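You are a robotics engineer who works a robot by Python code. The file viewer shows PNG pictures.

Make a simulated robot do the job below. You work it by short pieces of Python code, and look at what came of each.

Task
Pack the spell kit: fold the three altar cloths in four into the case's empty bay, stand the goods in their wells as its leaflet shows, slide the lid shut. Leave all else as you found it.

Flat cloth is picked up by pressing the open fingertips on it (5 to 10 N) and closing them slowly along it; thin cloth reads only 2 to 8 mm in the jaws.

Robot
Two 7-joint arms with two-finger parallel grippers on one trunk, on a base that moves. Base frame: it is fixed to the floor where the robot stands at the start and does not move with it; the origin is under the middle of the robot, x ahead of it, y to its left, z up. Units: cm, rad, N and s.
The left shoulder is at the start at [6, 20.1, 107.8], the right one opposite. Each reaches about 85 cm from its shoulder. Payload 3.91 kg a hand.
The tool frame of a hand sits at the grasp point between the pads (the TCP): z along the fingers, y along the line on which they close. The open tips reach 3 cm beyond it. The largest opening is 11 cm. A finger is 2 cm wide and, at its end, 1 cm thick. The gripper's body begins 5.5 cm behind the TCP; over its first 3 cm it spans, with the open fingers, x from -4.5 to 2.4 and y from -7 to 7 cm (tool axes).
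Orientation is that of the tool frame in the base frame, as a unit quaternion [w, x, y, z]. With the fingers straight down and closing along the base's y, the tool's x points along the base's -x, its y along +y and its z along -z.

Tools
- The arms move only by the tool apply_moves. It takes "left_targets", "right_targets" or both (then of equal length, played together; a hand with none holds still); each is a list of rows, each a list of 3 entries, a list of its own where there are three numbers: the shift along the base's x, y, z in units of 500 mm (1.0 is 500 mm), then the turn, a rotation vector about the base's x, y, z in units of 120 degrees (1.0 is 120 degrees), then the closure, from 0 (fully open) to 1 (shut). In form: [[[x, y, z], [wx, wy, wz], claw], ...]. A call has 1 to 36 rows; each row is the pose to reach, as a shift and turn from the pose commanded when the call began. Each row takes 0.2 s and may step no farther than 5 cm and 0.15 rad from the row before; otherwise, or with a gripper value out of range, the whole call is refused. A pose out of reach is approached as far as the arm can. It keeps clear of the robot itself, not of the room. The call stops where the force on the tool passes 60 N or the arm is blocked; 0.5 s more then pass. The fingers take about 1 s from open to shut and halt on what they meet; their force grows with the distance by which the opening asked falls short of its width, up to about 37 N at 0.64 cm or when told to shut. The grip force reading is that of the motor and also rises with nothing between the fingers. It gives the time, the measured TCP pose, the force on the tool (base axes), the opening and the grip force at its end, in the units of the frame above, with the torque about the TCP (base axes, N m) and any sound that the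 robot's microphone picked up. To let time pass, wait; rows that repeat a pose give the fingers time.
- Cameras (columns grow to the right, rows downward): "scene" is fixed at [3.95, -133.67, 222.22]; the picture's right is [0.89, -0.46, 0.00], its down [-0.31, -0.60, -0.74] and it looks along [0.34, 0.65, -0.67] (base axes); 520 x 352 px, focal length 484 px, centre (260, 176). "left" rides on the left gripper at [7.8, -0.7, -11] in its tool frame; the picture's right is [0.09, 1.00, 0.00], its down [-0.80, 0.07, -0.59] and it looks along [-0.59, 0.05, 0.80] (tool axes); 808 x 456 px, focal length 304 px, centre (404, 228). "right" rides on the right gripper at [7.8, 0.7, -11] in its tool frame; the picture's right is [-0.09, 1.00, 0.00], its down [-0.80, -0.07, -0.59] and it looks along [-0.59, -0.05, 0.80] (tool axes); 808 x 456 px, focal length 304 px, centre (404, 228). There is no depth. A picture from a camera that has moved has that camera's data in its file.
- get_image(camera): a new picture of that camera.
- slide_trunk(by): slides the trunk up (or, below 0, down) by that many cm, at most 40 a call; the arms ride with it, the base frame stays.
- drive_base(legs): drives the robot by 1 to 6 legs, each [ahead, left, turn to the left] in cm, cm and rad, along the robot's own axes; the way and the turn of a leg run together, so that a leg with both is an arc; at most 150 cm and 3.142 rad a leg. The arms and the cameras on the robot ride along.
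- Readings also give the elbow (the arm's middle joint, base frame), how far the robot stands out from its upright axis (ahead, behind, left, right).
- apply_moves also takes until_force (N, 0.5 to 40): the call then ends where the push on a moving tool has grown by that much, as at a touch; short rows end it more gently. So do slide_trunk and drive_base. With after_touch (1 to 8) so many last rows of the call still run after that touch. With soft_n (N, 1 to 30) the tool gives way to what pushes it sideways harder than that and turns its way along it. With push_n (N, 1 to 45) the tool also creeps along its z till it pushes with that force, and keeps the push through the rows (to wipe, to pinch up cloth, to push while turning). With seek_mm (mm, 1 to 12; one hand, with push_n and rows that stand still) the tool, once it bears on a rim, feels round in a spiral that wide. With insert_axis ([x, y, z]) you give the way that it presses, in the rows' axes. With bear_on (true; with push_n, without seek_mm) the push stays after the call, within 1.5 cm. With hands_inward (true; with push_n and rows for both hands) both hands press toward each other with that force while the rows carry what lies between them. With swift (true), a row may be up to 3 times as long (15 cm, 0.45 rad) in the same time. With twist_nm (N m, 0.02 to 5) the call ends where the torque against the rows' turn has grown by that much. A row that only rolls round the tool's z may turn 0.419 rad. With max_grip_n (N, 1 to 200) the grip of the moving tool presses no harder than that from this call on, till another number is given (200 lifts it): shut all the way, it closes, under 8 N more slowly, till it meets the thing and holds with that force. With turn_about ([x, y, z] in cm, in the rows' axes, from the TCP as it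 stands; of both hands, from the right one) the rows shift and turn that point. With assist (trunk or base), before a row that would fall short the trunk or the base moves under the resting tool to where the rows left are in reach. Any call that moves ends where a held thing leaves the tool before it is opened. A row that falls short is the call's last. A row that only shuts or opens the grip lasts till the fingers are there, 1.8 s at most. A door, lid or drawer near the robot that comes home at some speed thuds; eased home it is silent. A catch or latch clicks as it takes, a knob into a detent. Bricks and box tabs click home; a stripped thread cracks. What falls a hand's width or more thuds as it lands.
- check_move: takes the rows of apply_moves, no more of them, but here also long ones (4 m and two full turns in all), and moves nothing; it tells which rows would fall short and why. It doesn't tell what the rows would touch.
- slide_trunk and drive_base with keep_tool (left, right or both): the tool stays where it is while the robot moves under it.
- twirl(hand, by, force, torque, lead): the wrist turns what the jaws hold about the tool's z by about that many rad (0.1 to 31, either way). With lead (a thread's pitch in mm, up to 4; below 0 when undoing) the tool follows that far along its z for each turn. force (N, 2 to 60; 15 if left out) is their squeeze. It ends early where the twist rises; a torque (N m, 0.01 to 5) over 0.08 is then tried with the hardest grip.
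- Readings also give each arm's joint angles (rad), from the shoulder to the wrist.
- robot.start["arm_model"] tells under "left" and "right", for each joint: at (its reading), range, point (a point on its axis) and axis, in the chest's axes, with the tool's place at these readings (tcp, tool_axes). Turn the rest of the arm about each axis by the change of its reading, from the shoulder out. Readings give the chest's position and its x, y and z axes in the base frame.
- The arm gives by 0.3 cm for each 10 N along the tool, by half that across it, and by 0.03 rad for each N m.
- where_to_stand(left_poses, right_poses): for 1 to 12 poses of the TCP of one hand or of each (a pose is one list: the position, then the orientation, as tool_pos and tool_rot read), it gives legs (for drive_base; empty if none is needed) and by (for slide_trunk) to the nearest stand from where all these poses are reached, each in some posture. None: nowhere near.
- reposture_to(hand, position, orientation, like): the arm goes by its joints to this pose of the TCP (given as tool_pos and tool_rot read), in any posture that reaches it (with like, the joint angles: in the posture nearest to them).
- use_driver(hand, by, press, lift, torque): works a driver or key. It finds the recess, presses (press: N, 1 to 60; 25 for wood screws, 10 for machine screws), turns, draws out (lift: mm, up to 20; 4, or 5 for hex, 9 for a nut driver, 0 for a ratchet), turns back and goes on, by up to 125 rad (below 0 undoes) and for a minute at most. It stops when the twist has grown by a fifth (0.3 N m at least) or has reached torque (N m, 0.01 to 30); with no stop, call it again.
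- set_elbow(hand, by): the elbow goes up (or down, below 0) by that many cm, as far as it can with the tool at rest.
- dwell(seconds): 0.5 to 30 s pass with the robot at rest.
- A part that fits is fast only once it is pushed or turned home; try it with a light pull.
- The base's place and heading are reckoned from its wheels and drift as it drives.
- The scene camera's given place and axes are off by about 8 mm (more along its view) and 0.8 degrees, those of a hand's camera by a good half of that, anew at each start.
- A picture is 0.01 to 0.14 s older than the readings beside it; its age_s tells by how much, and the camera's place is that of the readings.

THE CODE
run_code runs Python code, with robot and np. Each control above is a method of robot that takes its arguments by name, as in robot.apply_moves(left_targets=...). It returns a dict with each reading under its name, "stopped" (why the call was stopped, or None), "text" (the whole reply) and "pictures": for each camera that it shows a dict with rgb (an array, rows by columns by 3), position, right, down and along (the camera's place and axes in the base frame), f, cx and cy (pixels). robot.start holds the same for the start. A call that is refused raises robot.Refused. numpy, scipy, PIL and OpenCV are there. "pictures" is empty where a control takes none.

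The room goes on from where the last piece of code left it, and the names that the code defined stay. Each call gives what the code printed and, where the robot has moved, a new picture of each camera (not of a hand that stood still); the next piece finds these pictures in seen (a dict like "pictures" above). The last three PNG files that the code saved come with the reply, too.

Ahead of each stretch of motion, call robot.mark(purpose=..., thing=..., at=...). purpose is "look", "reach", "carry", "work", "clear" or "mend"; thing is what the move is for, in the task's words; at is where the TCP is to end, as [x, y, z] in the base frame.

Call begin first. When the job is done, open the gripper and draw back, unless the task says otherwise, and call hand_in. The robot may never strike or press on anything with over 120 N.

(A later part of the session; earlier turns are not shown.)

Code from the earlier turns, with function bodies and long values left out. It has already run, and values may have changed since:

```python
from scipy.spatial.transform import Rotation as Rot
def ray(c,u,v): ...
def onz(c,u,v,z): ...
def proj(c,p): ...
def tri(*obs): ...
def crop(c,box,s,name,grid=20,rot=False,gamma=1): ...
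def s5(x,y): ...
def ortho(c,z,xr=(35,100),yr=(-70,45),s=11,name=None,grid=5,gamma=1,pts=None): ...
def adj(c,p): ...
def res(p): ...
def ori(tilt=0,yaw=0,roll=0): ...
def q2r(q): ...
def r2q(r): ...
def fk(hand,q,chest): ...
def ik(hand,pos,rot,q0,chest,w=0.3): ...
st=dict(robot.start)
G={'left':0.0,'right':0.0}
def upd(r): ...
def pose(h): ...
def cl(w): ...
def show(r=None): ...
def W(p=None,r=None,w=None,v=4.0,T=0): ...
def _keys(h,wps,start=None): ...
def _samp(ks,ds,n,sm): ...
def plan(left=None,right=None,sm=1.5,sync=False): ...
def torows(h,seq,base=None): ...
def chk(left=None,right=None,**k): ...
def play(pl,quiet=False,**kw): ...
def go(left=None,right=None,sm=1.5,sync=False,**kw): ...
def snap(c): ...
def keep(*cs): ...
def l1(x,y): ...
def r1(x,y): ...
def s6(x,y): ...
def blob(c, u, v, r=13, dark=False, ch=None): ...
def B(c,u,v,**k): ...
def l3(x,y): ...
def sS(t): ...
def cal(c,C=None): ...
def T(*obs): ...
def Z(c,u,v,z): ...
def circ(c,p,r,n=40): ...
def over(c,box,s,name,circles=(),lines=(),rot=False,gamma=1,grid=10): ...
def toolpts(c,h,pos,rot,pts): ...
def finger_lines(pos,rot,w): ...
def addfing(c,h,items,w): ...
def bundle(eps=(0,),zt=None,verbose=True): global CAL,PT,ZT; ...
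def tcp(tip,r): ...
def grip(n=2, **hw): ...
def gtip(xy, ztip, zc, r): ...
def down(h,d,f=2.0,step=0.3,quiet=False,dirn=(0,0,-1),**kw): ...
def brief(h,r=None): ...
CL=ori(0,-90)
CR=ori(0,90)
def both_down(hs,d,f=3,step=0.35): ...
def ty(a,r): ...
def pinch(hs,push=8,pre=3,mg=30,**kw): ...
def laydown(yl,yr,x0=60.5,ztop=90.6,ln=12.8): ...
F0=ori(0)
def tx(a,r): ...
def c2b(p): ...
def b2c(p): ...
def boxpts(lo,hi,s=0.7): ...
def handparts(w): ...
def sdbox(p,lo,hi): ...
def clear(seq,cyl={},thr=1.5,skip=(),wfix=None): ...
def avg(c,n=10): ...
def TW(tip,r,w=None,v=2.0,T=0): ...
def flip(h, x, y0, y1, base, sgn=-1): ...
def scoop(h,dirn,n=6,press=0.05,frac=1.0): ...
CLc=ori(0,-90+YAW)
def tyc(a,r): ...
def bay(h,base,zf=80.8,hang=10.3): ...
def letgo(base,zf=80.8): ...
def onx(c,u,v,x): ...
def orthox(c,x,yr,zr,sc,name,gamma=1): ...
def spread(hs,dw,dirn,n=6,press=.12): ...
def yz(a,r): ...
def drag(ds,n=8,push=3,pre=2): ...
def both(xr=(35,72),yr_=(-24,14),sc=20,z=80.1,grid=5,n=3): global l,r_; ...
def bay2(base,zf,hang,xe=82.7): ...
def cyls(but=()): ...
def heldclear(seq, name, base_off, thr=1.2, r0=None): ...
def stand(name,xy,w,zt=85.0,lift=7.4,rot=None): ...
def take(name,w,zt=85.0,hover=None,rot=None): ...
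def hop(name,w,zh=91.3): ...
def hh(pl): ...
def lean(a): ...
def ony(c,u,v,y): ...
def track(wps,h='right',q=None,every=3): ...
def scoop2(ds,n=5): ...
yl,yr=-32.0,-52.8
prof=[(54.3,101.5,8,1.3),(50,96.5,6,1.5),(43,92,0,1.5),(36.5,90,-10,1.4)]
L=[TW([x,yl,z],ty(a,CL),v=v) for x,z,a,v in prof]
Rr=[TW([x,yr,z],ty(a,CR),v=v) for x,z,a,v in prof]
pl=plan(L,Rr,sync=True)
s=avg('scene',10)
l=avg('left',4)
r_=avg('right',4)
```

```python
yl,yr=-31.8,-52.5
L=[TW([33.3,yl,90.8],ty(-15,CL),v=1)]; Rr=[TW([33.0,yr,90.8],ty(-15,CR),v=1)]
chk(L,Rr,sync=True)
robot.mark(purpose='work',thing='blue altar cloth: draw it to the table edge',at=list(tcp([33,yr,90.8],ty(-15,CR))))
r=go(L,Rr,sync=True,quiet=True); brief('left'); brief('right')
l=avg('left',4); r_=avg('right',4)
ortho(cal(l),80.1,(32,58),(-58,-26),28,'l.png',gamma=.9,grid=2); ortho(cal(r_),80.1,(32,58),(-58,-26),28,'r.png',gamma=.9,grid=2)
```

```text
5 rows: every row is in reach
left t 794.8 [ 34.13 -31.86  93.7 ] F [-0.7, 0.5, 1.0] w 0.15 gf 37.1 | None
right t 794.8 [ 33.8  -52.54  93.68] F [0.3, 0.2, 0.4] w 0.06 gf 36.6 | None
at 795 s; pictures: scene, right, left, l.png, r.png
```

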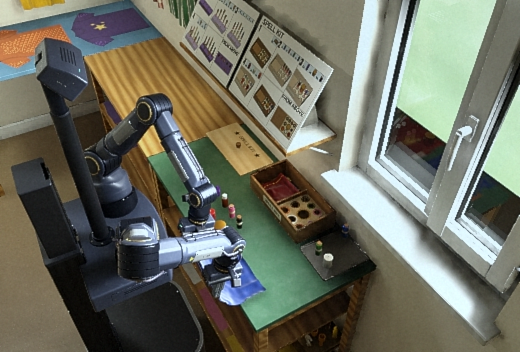

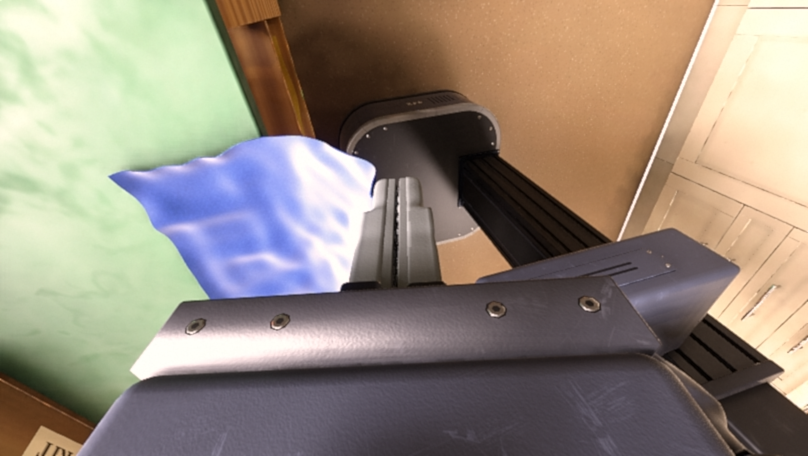

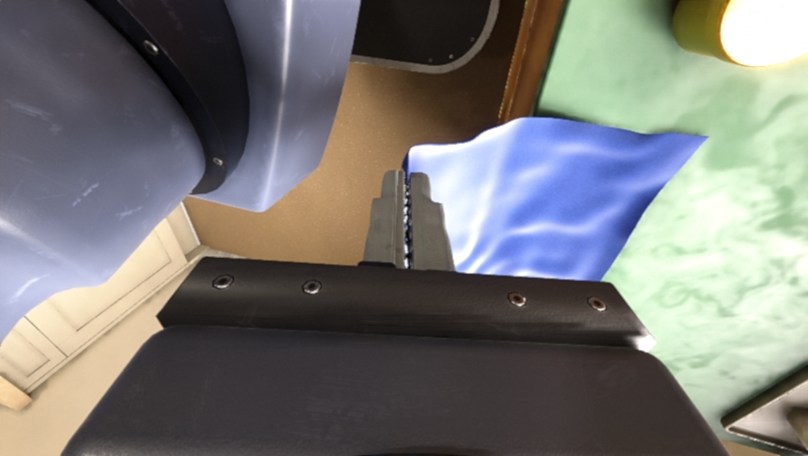

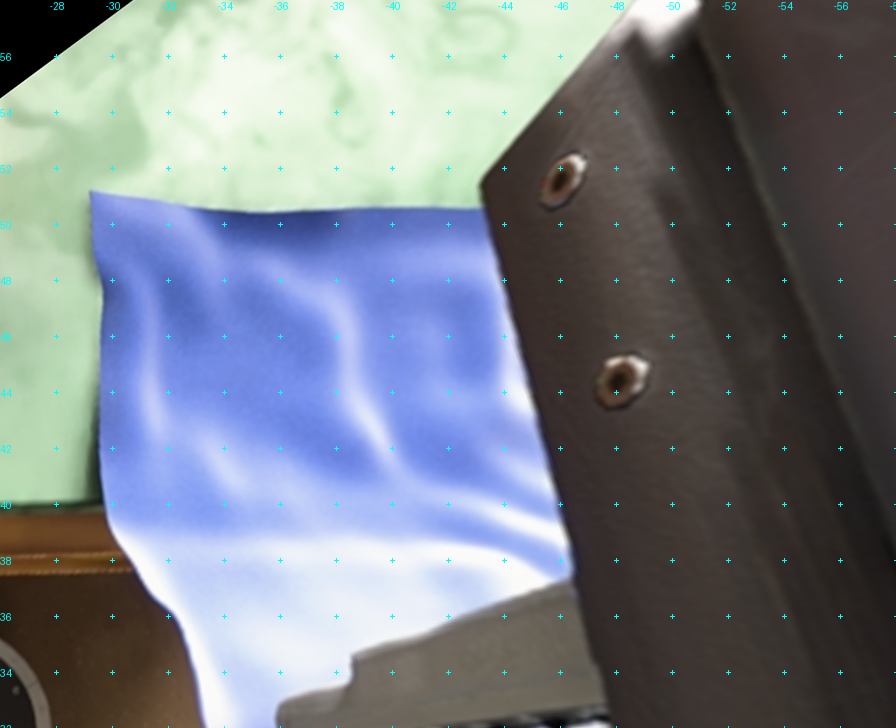

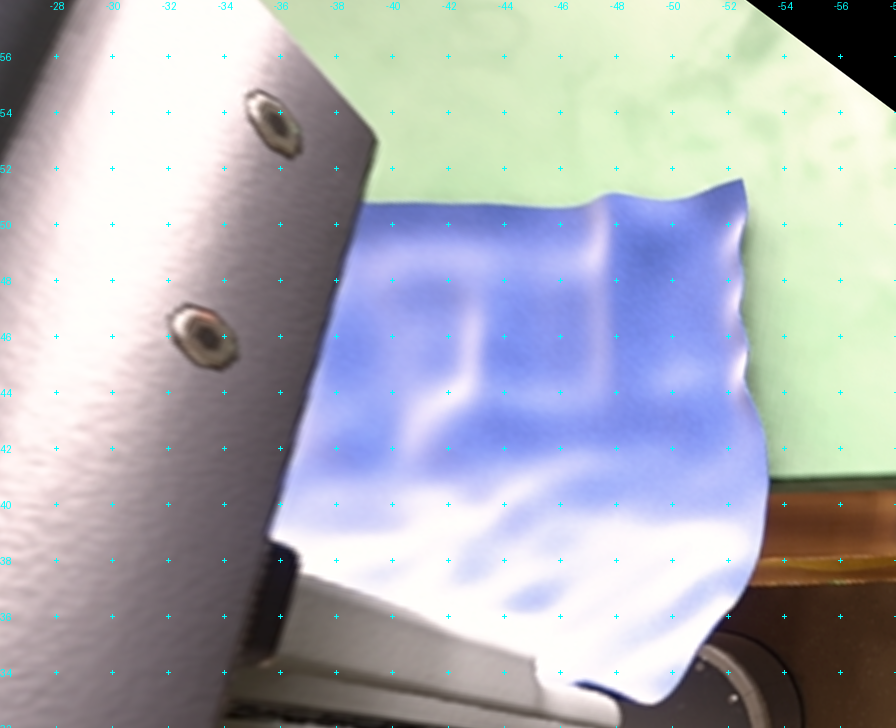

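```python
yl,yr=-31.4,-52.0
r=go([TW([32.7,-31.8,90.8],ty(-15,CL),v=.6)],[TW([32.3,-52.4,90.8],ty(-15,CR),v=.6)],sync=True,quiet=True,sm=1)
prof=[(37,91.5,-15,1.5),(43,88.8,-18,1.5),(47,84.8,-24,1.4),(48.7,81.6,-28,1.2)]
L=[TW([x,yl,z],ty(a,CL),v=v) for x,z,a,v in prof]; Rr=[TW([x+.2,yr,z],ty(a,CR),v=v) for x,z,a,v in prof]
chk(L,Rr,sync=True); pl=plan(L,Rr,sync=True); c_=clear(pl['left'],cyls(),thr=3,skip=('table',)); print(c_)
assert all(v[0]>1.2 for v in c_.values())
robot.mark(purpose='work',thing='blue altar cloth: first fold',at=list(tcp([48.9,yr,81.6],ty(-28,CR))))
r=go(L,Rr,sync=True,quiet=True); brief('left'); brief('right')
l=avg('left',4); r_=avg('right',4); s=avg('scene',10)
ortho(cal(l),80.3,(34,56),(-58,-26),28,'l.png',gamma=.9,grid=2); ortho(cal(r_),80.3,(34,56),(-58,-26),28,'r.png',gamma=.9,grid=2)
ortho(cal(s),80.3,(34,56),(-58,-26),28,'s.png',gamma=.7,grid=2)
```

```text
17 rows: every row is in reach
{}
left t 800.0 [ 50.08 -31.36  84.22] F [-1.4, 0.4, 1.6] w 0.15 gf 36.9 | None
right t 800.0 [ 50.24 -51.96  84.22] F [0.3, 0.2, -0.1] w 0.06 gf 37.0 | None
at 800 s; pictures: scene, right, left, l.png, r.png, s.png
```

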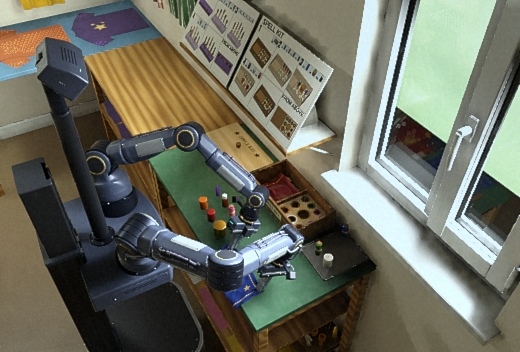

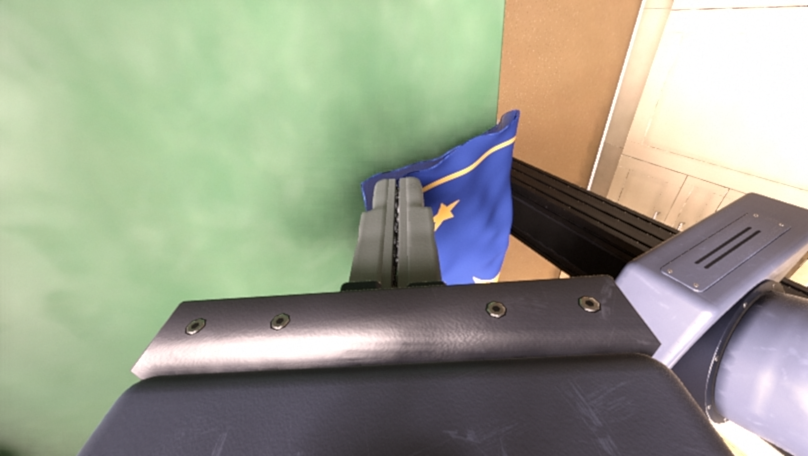

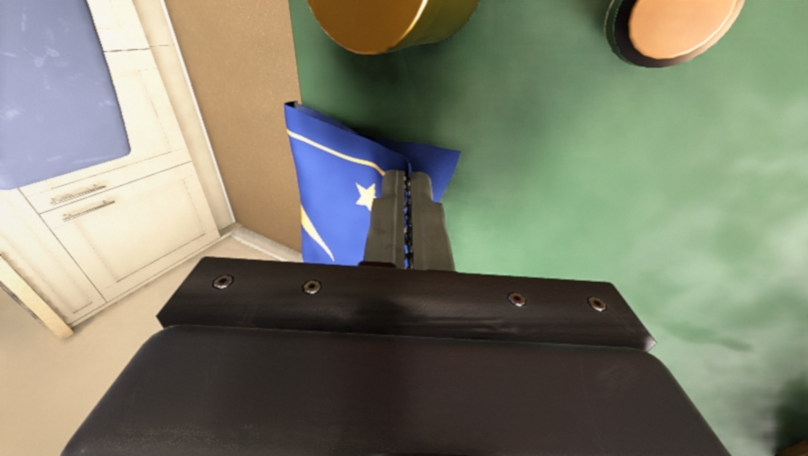

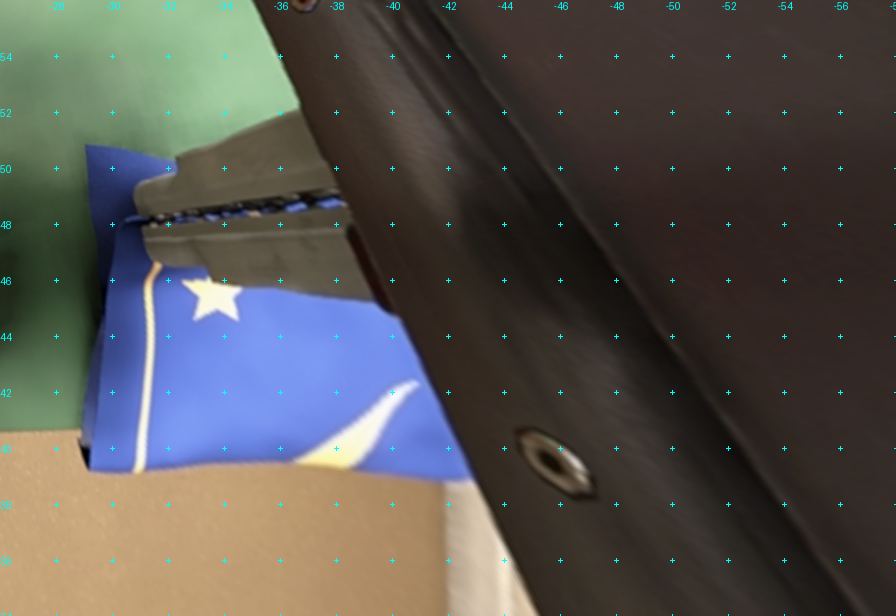

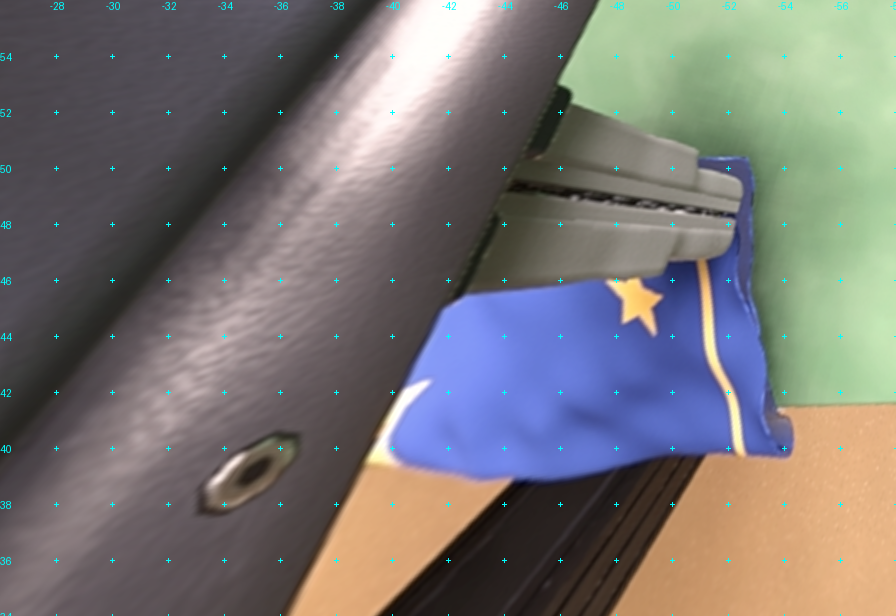

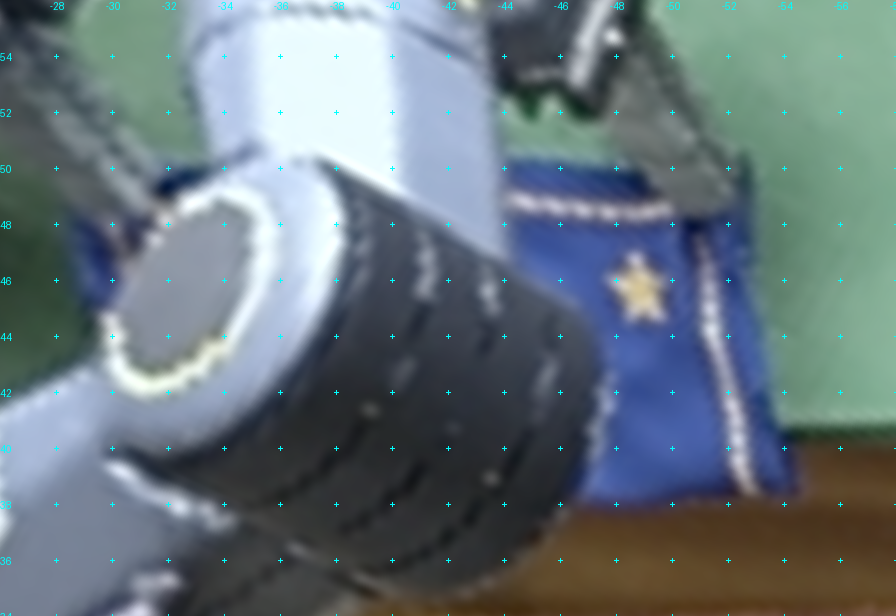

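```python
pL,rL=pose('left'); pR,rR=pose('right')
X=44.9; w0=4.6; ypin=-32.4; rs=tx(-2.0,F0)
L=[W(pL+[0,0,-.3],rL,1.7,T=2.5),W(pL+[1.0,0,.2],rL,v=.8),W(pL+[2,0,4.5],ty(-20,CL),v=1.5),W([48,-27,97],ty(-5,CL),3.0,v=3),W([47,0,99],CL,v=4.5),W([47,20,99],CL,v=4.5)]
Rr=[W(pR+[0,0,-.3],rR,1.7,T=2.5),W(pR+[1.0,0,.2],rR,v=.8),W(pR+[2,0,4.5],ty(-20,CR),v=1.5),W([48,-49,92],yz(60,F0),w0,v=2.5,T=6),W([X,ypin+w0/2,89],rs,w0,v=2.5)]
pl=plan(L,Rr); a,b,c_=hh(pl),clear(pl['left'],cyls(),thr=3,skip=('table',)),clear(pl['right'],cyls(),thr=3,skip=('table',)); print(a,b,c_)
assert a>3 and all(v[0]>1.2 for v in list(b.values())+list(c_.values()))
robot.mark(purpose='reach',thing='blue altar cloth: end of the strip',at=[X,ypin+w0/2,83.1])
r=play(pl,max_grip_n=200,quiet=True); brief('right')
r_=avg('right',4); ortho(cal(r_),80.2,(35,56),(-54,-24),34,'b.png',grid=1)
s=avg('scene',10); ortho(cal(s),80.3,(34,56),(-58,-26),28,'c.png',grid=2,gamma=.7)
```

```text
11.61 {} {('fing', 'tin'): (2.62, 22)}
right t 805.8 [ 44.95 -30.01  89.04] F [0.6, 0.0, -1.0] w 4.5 gf 0.0 | None
at 806 s; pictures: scene, right, left, b.png, c.png
```

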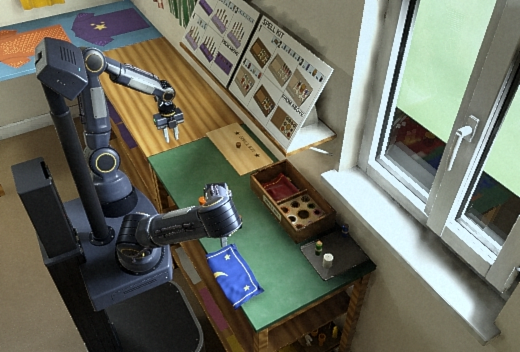

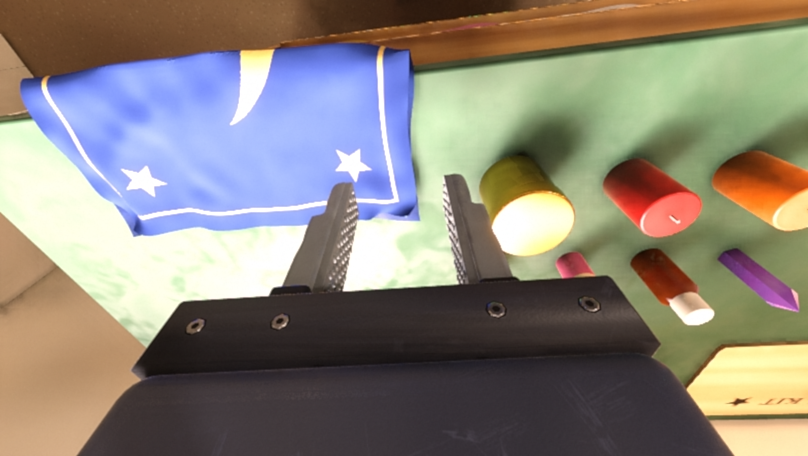

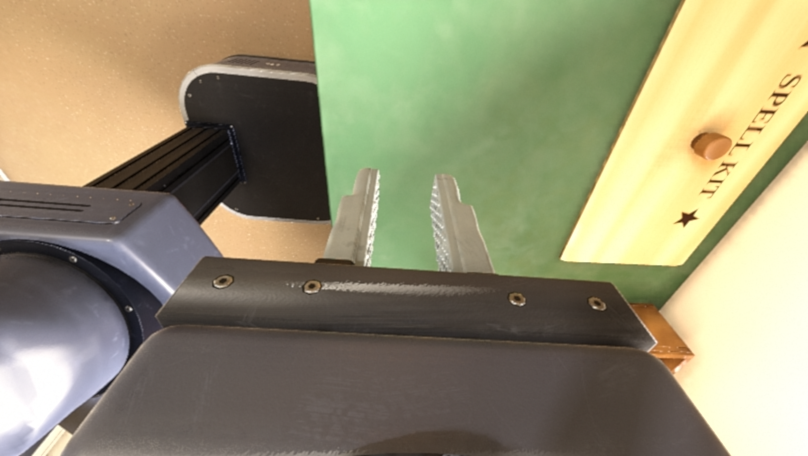

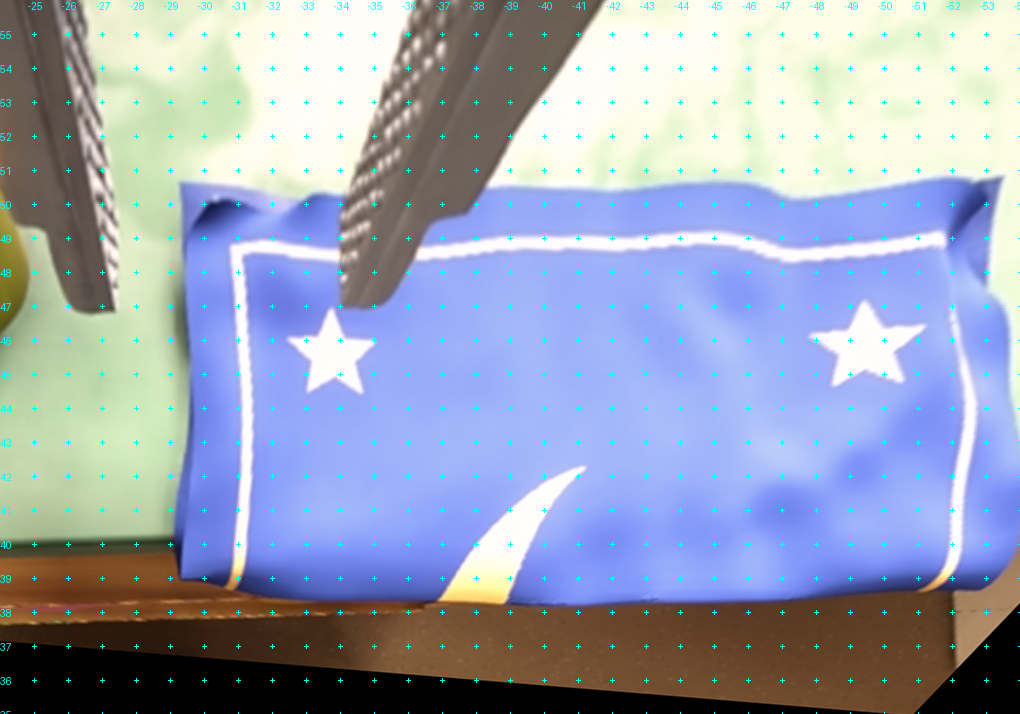

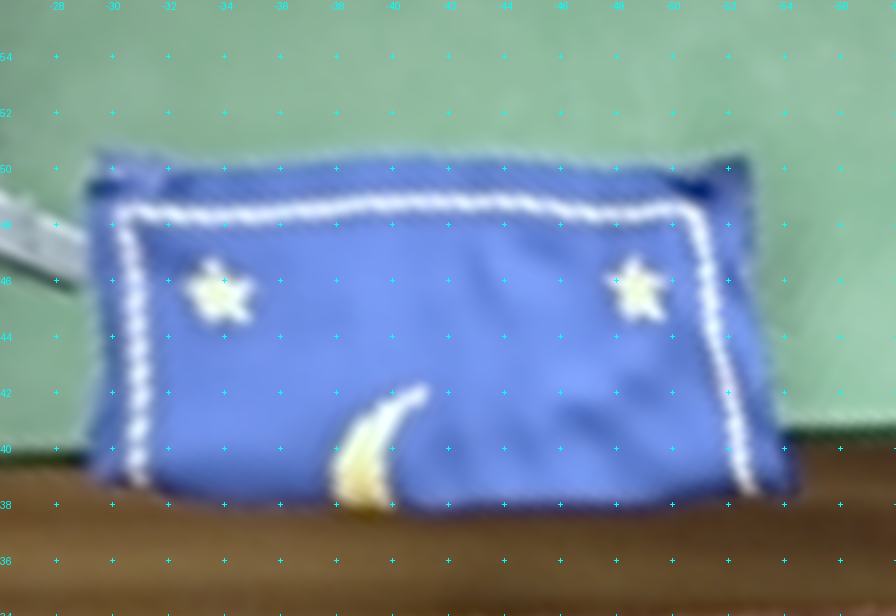

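```python
X=44.6; ypin=-32.5
r=go(None,[W([X,ypin+4.5/2+.1,84.2],rs,v=1.4)],quiet=True); t0=np.array(st['right_ft_torque']); f0=np.array(st['right_force'])
r=down('right',1.5,f=4,step=.2,quiet=True); brief('right')
robot.mark(purpose='work',thing='blue altar cloth: pinch both layers at the end',at=[X,ypin+.3,83.1])
p,rr=pose('right')
r=play({'right':[(p+[0,0,-.14],rr,G['right'])]*2},quiet=True); brief('right')
F=np.array(st['right_force'])-f0; tq=np.array(st['right_ft_torque'])-t0; print(F,tq,'outer share',0.5+(tq[0]-0.03*F[1])/max(F[2],.1)/0.055)
r_=avg('right',2); crop(r_,(280,90,520,290),3,'r0.png',grid=20)
```

```text
right t 809.4 [ 44.59 -30.13  83.14] F [0.3, -0.2, -0.1] w 4.5 gf 0.0 | stopped in row 8 (right hand): the force on the tool changed by as much as was asked; the commanded pose now lies on the row's line, as far along as the tool got
right t 809.9 [ 44.59 -30.14  83.11] F [1.2, -0.6, 3.6] w 4.46 gf 0.1 | None
[ 0.9 -0.5  4.4] [ 0.12 -0.02 -0.01] outer share 1.0578512396694215
at 810 s; pictures: scene, right, r0.png
```

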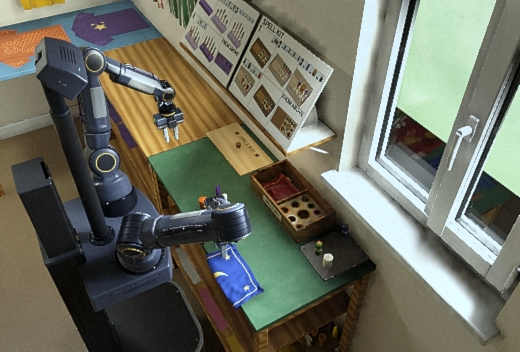

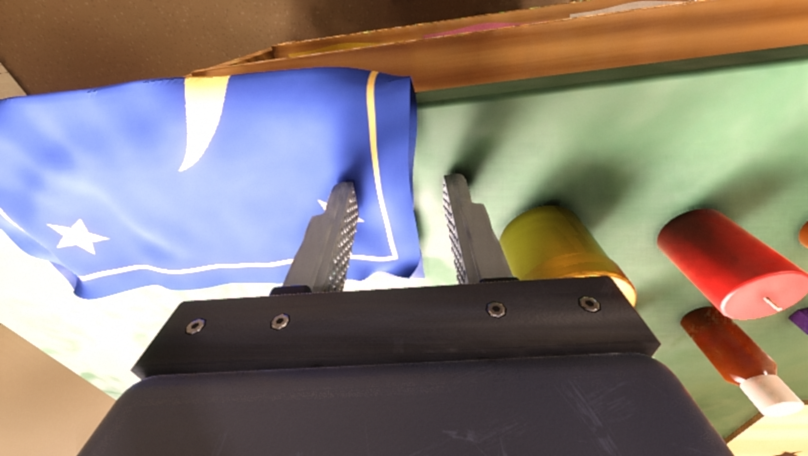

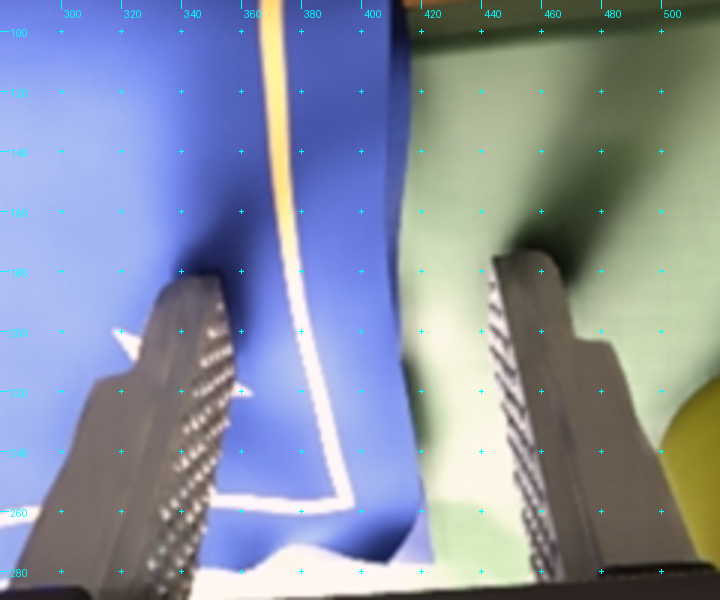

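```python
r=upd(robot.apply_moves(right_targets=[[[0,0,0],[.7/120,0,0],G['right']]]*2,turn_about=[0,2.75,-3]))
F=np.array(st['right_force'])-f0; tq=np.array(st['right_ft_torque'])-t0; sh=0.5+(tq[0]-0.03*F[1])/max(F[2],.1)/0.055; print(F,tq,'outer share',sh)
if sh>0.45:
    r=scoop('right',(0,-1,0),n=8,press=.12); brief('right')
    r_=avg('right',4); crop(r_,(260,60,520,290),4,'r.png',grid=20,gamma=.8)
```

```text
[0.5 0.2 3.3] [-0.01 -0.02  0.01] outer share 0.4118457300275482
at 810 s; pictures: scene
```

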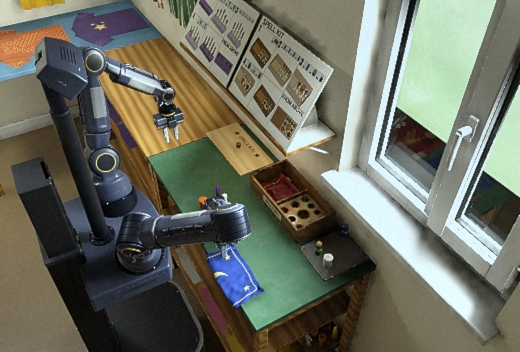

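```python
p,rr=pose('right'); w=st['right_width']; n=8; d=np.array([0,-1,0.])*(w-.3)/2; dz=np.array([0,0,-.14])
B=p+rr.apply([0,-2.75,3])
def leaned(a):
    Rm=Rot.from_euler('x',a,degrees=True); return B+Rm.apply(p-B),Rm*rr
seq=[(leaned(-.3)[0]+dz,leaned(-.3)[1],G['right'])]*2
for i in range(n+2):
    a=-.3-.6*min(1,(i+1)/5); q,r2=leaned(a); q[2]=leaned(-.3)[0][2]
    seq.append((q+d*np.clip((i-0.5)/n,0,1)+dz+np.array([0.012*(i%2),0,0]),r2,cl(w*max(0,1-(i+1)/n))))
r=play({'right':seq},max_grip_n=200,quiet=True); brief('right')
r_=avg('right',4); crop(r_,(260,60,520,290),4,'r.png',grid=20,gamma=.8)
```

```text
right t 813.2 [ 44.68 -31.91  83.15] F [1.7, 6.4, 10.0] w 0.22 gf 36.7 | None
at 813 s; pictures: scene, right, r.png
```

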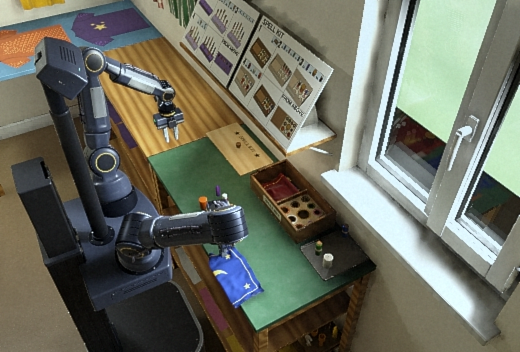

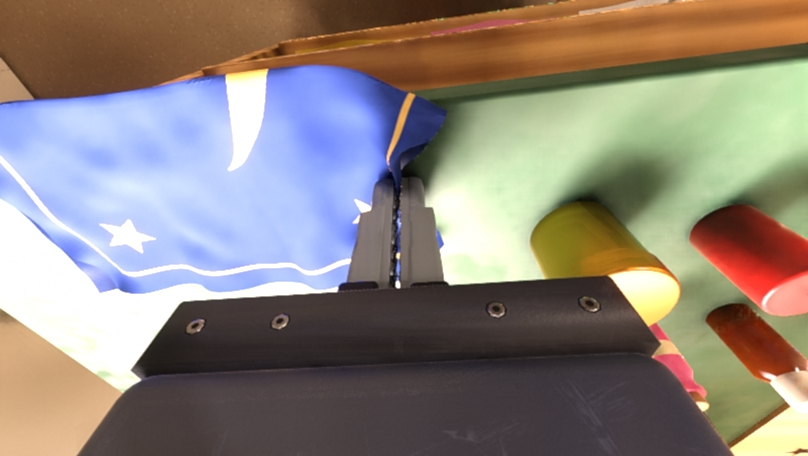

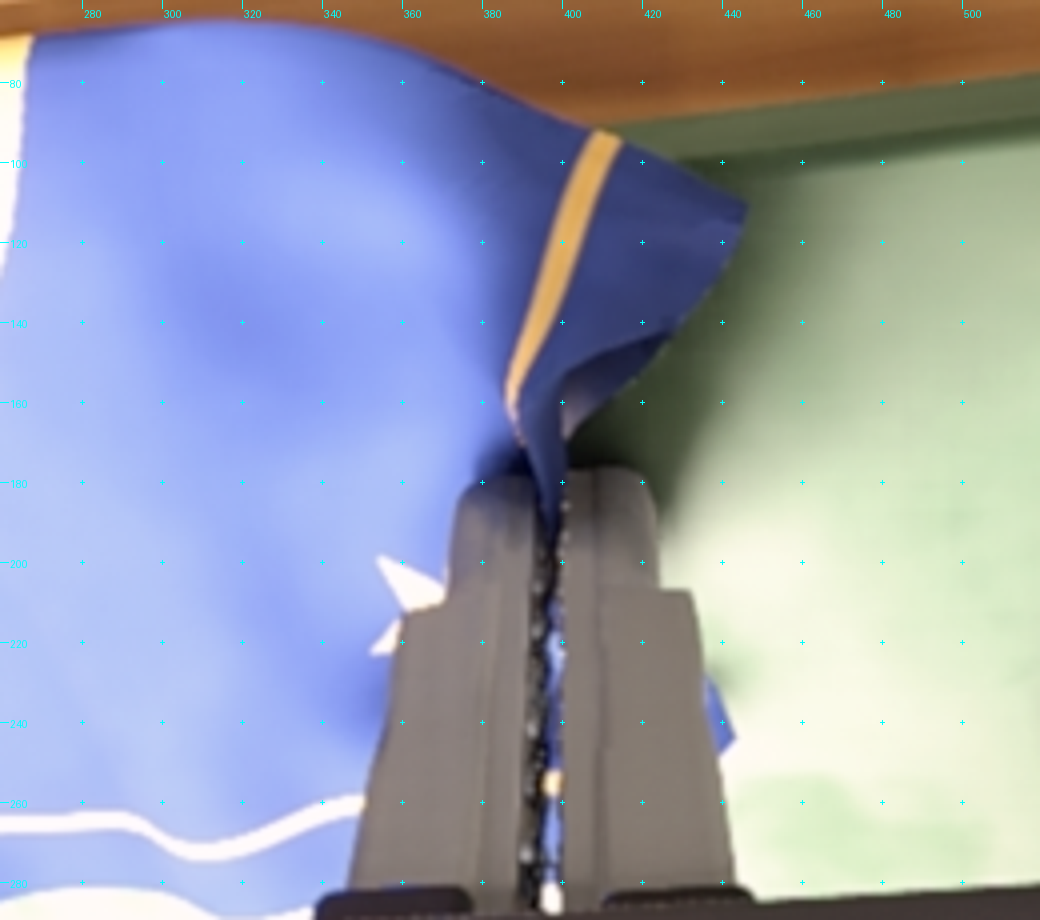

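```python
y0,y1=-32.1,-50.9
robot.mark(purpose='work',thing='blue altar cloth: second fold',at=list(tcp([X-.5,y1,81.9],tx(35,F0))))
pts=[(0,80.5,0,2),(.08,83,0,0),(.3,86.3,8,0),(.54,87,15,0),(.8,85,25,0),(1,81.9,35,0)]
fl=[TW([X-.6*s_,y0+(y1-y0)*s_,z],tx(an,F0),v=1.5,T=T_) for s_,z,an,T_ in pts]
chk(None,fl)
r=go(None,fl,quiet=True); brief('right')
r_=avg('right',3); ortho(cal(r_),80.6,(34,56),(-60,-34),34,'b.png',grid=1)
s=avg('scene',10); crop(s,(205,250,280,320),11,'s.png',gamma=.7,grid=0)
```

```text
20 rows: every row is in reach
right t 817.6 [ 43.86 -53.05  83.91] F [0.9, 0.5, 0.0] w 0.22 gf 37.1 | None
at 818 s; pictures: scene, right, b.png, s.png
```

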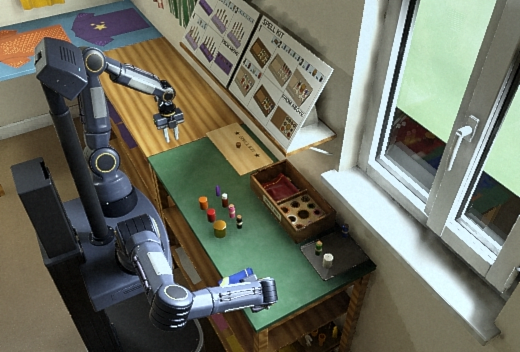

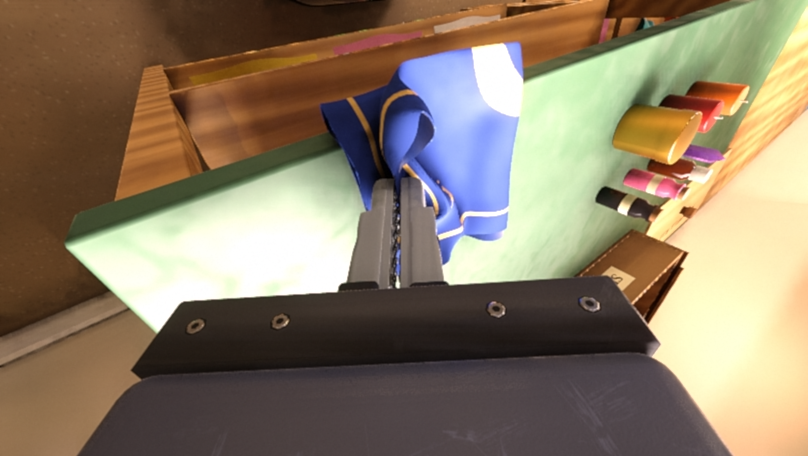

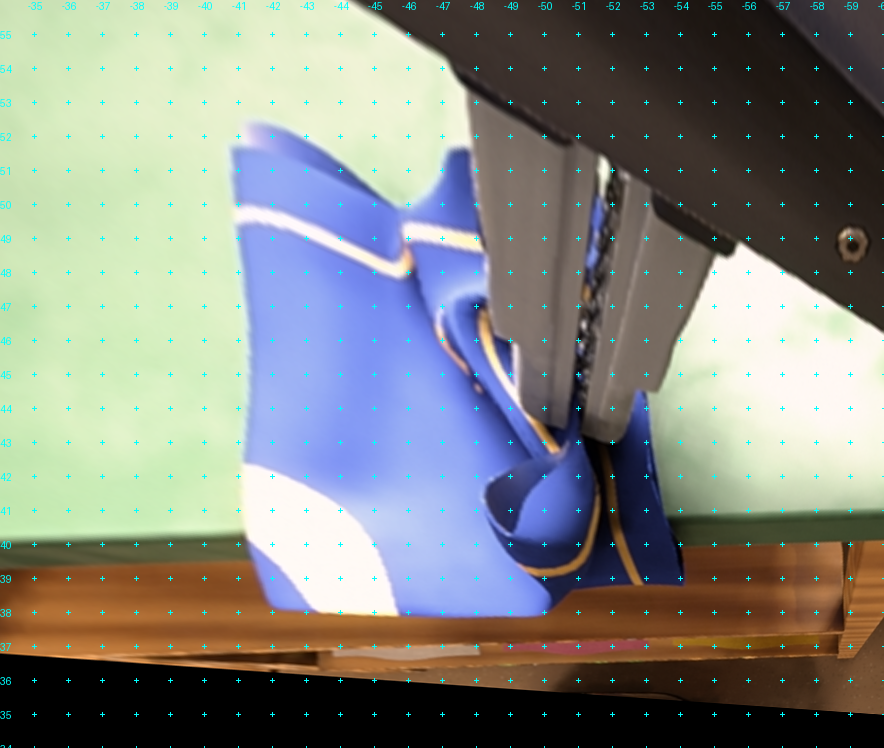

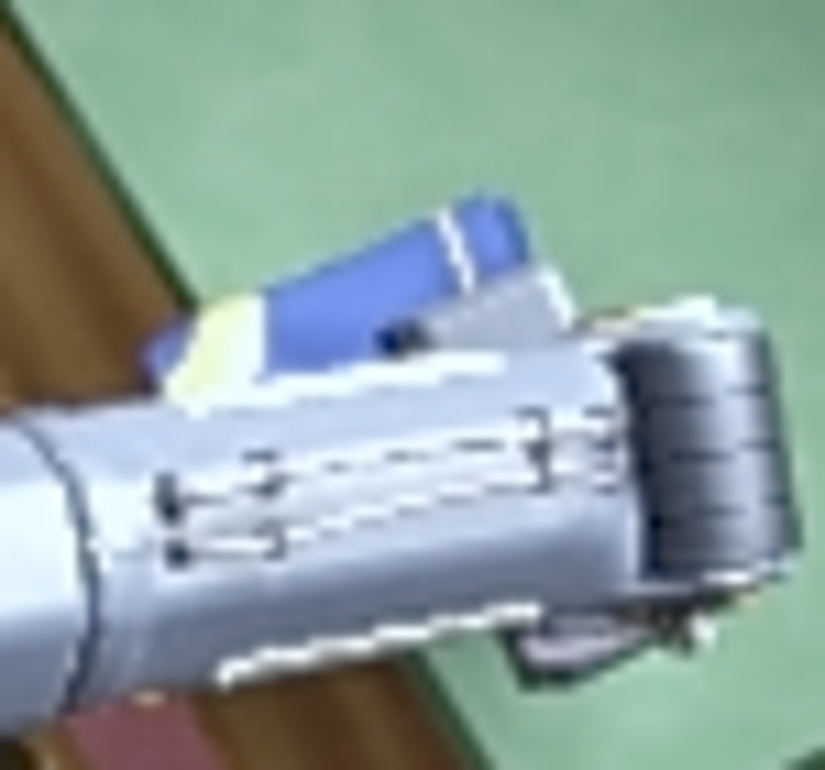

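```python
robot.mark(purpose='clear',thing='blue altar cloth: let go of the second fold',at=[43,-49,94])
p,rr=pose('right')
R1=[W(p+[0,-.2,.3],None,1.6,T=2.5),W(p+[0,-5.5,.4],None,1.8,v=1.2),W(p+[0,-5.5,5.5],tx(25,F0),v=2),W([43,-49,94],yz(-15,ty(8,F0)),4.3,v=2.5)]
chk(right=R1)
r=go(None,R1,quiet=True); brief('right')
r_=avg('right',4); ortho(cal(r_),80.8,(34,56),(-60,-36),38,'b.png',grid=1,gamma=1.2)
s=avg('scene',14); crop(s,(205,250,280,320),11,'s.png',gamma=.7,grid=0)
```

```text
16 rows: every row is in reach
right t 821.6 [ 43.07 -48.94  94.04] F [0.4, 0.0, -0.3] w 4.4 gf 0.1 | None
at 822 s; pictures: scene, right, b.png, s.png
```

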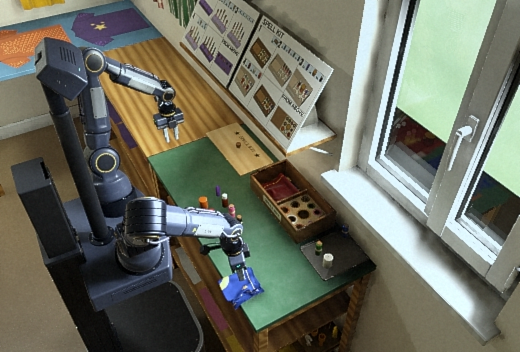

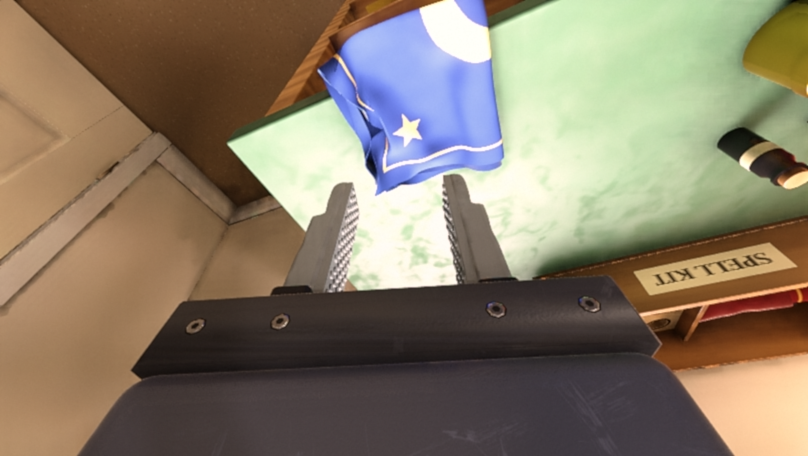

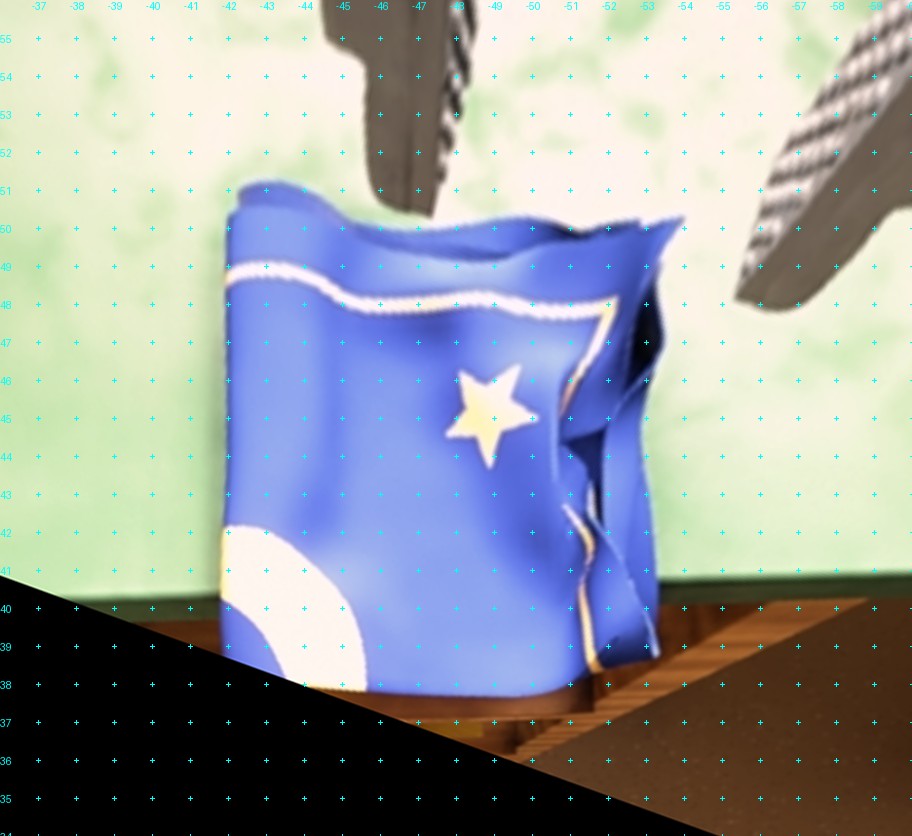

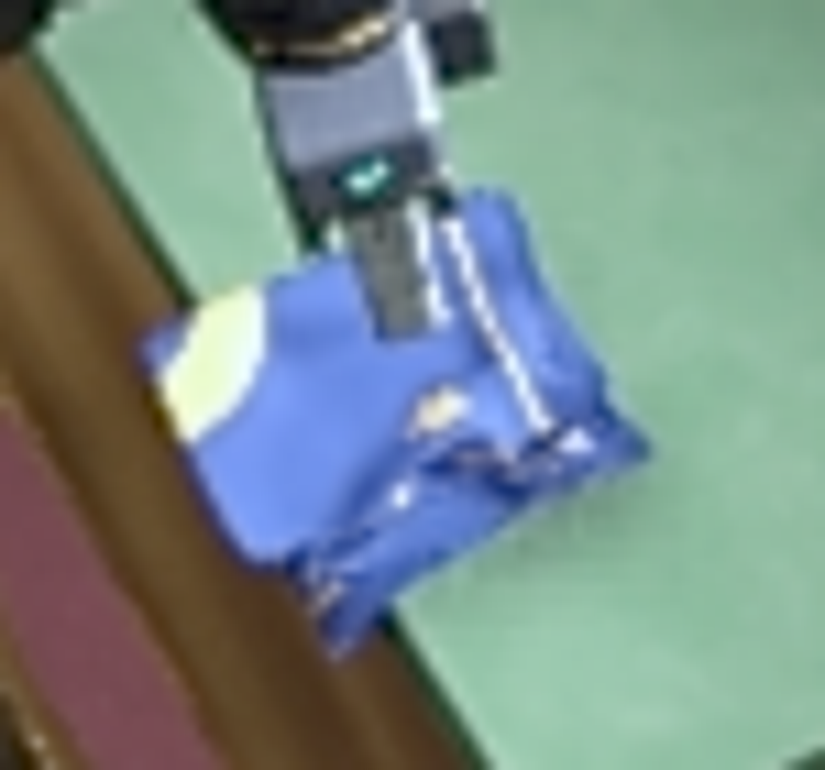

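```python
yg=-47.2; rg=ty(85,CLc)
wp=[TW([37,-48.5,88.5],ty(35,yz(-60,F0)),5.5,v=2.6),TW([34.5,yg,83.5],ty(70,CLc),v=2.2),TW([35.3,yg,80.9],rg,v=1.6)]
chk(None,wp+[TW([40.1,yg,80.6],rg)])
seq=plan(None,wp)['right']
pk={'pk':(np.array([44,-47.6]),7.5,83.5)}
print(clear(seq,pk,thr=3)); track(wp+[TW([40.1,yg,80.6],rg)])
```

```text
19 rows: right hand would fall short: row 7 (row 7: joint 1 at its end (1 is at the shoulder); short by 1.2 cm and 0.122 rad; another posture of the arm reaches the last pose; with assist the robot looks for a place from which the rows are in reach)
{('fing', 'pk'): (0.97, 16)}
0 [ 42.7 -48.9  93.9] [ 1.56  0.28  1.18  2.25 -0.92  0.68  0.54] 0.0 elb [ 17. -53. 135.]
3 [ 39.4 -48.7  92.6] [ 2.    0.18  1.33  2.43 -0.72  0.26  0.51] 0.0 elb [ 14. -49. 137.]
6 [ 36.1 -48.5  91.3] [ 2.22  0.21  1.23  2.59 -1.11 -0.15  0.96] 0.04 elb [ 13. -49. 137.]
9 [ 33.9 -48.   88.5] [ 2.22  0.58  0.83  2.62 -1.19 -0.45  0.73] 0.0 elb [  6. -56. 129.]
12 [ 32.1 -47.3  85.2] [ 2.22  0.95  0.46  2.48 -1.64 -0.78  0.9 ] 0.0 elb [  0. -60. 119.]
15 [ 32.9 -47.2  81.3] [ 2.19  1.3   0.37  2.22 -1.92 -1.01  0.99] 0.0 elb [ -2. -61. 107.]
18 [ 37.1 -47.2  80.9] [ 2.11  1.37  0.46  2.21 -1.78 -0.93  0.92] 0.0 elb [ -0. -62. 105.]
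at 822 s; pictures: scene
```

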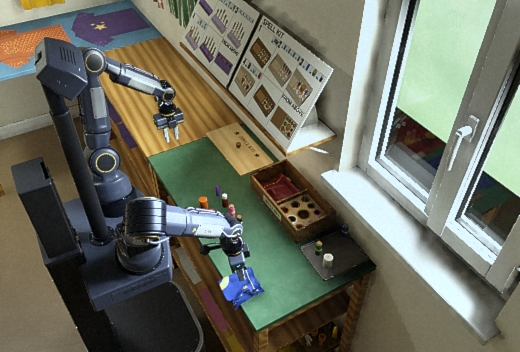

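```python
for yv,yaw in((-56,0),(-56,8),(-54,10)):
    rg=yz(yaw,ty(85,CLc))
    wp=[TW([39,yv,88],ty(35,yz(-55,F0)),5.5,v=2.6),TW([35,yv+2,82.8],yz(yaw,ty(70,CLc)),v=2.2),TW([35.3,yg-.6*yaw/8,80.9],rg,v=1.8)]
    print(yv,yaw); chk(None,wp+[TW([40.1,yg,80.6],rg)])
```

```text
-56 0
21 rows: every row is in reach
-56 8
20 rows: every row is in reach
-54 10
19 rows: every row is in reach
at 822 s; pictures: scene
```

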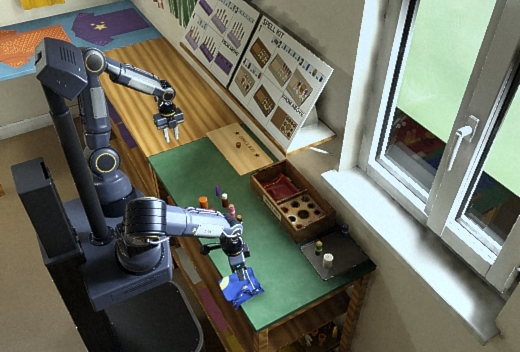

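```python
yv,yaw=-55.5,4
rg=yz(yaw,ty(85,CLc))
wp=[TW([39,yv,88.3],ty(35,yz(-55,F0)),5.5,v=2.6),TW([34.8,yv+2,83],yz(yaw,ty(70,CLc)),v=2.2),TW([35.6,yg-.4,80.9],rg,v=1.8)]
lift=[TW([40.1,yg,80.6],rg),TW([42,yg,85],yz(yaw,ty(72,CLc))),TW([46.5,yg,91],ty(45,CLc)),TW([52,-45,96],ty(25,CLc)),TW([59,-26,101],ty(20,CLc)),TW([63,-14.1,100.6],tyc(21,CLc))]
chk(None,wp+lift)
print(clear(plan(None,wp)['right'],pk,thr=3))
robot.mark(purpose='reach',thing='blue altar cloth: overhanging crease',at=list(tcp([40.1,yg,80.6],rg)))
r=go(None,wp,quiet=True); brief('right'); print(st['right_joint angles'],pose('right')[1].apply([0,0,1]))
c=avg('right',6); EG=c; crop(c,(200,20,620,300),2.6,'r.png',grid=20,gamma=.9)
```

```text
48 rows: every row is in reach
{('fing', 'pk'): (0.66, 17)}
right t 828.7 [ 32.59 -47.84  81.17] F [1.6, 1.7, -0.4] w 5.52 gf 0.0 | None
[1.963, 1.21, 0.182, 2.178, 1.272, 1.225, -2.129] [ 0.9937681   0.06446836 -0.09093292]
at 829 s; pictures: scene, right, r.png
```

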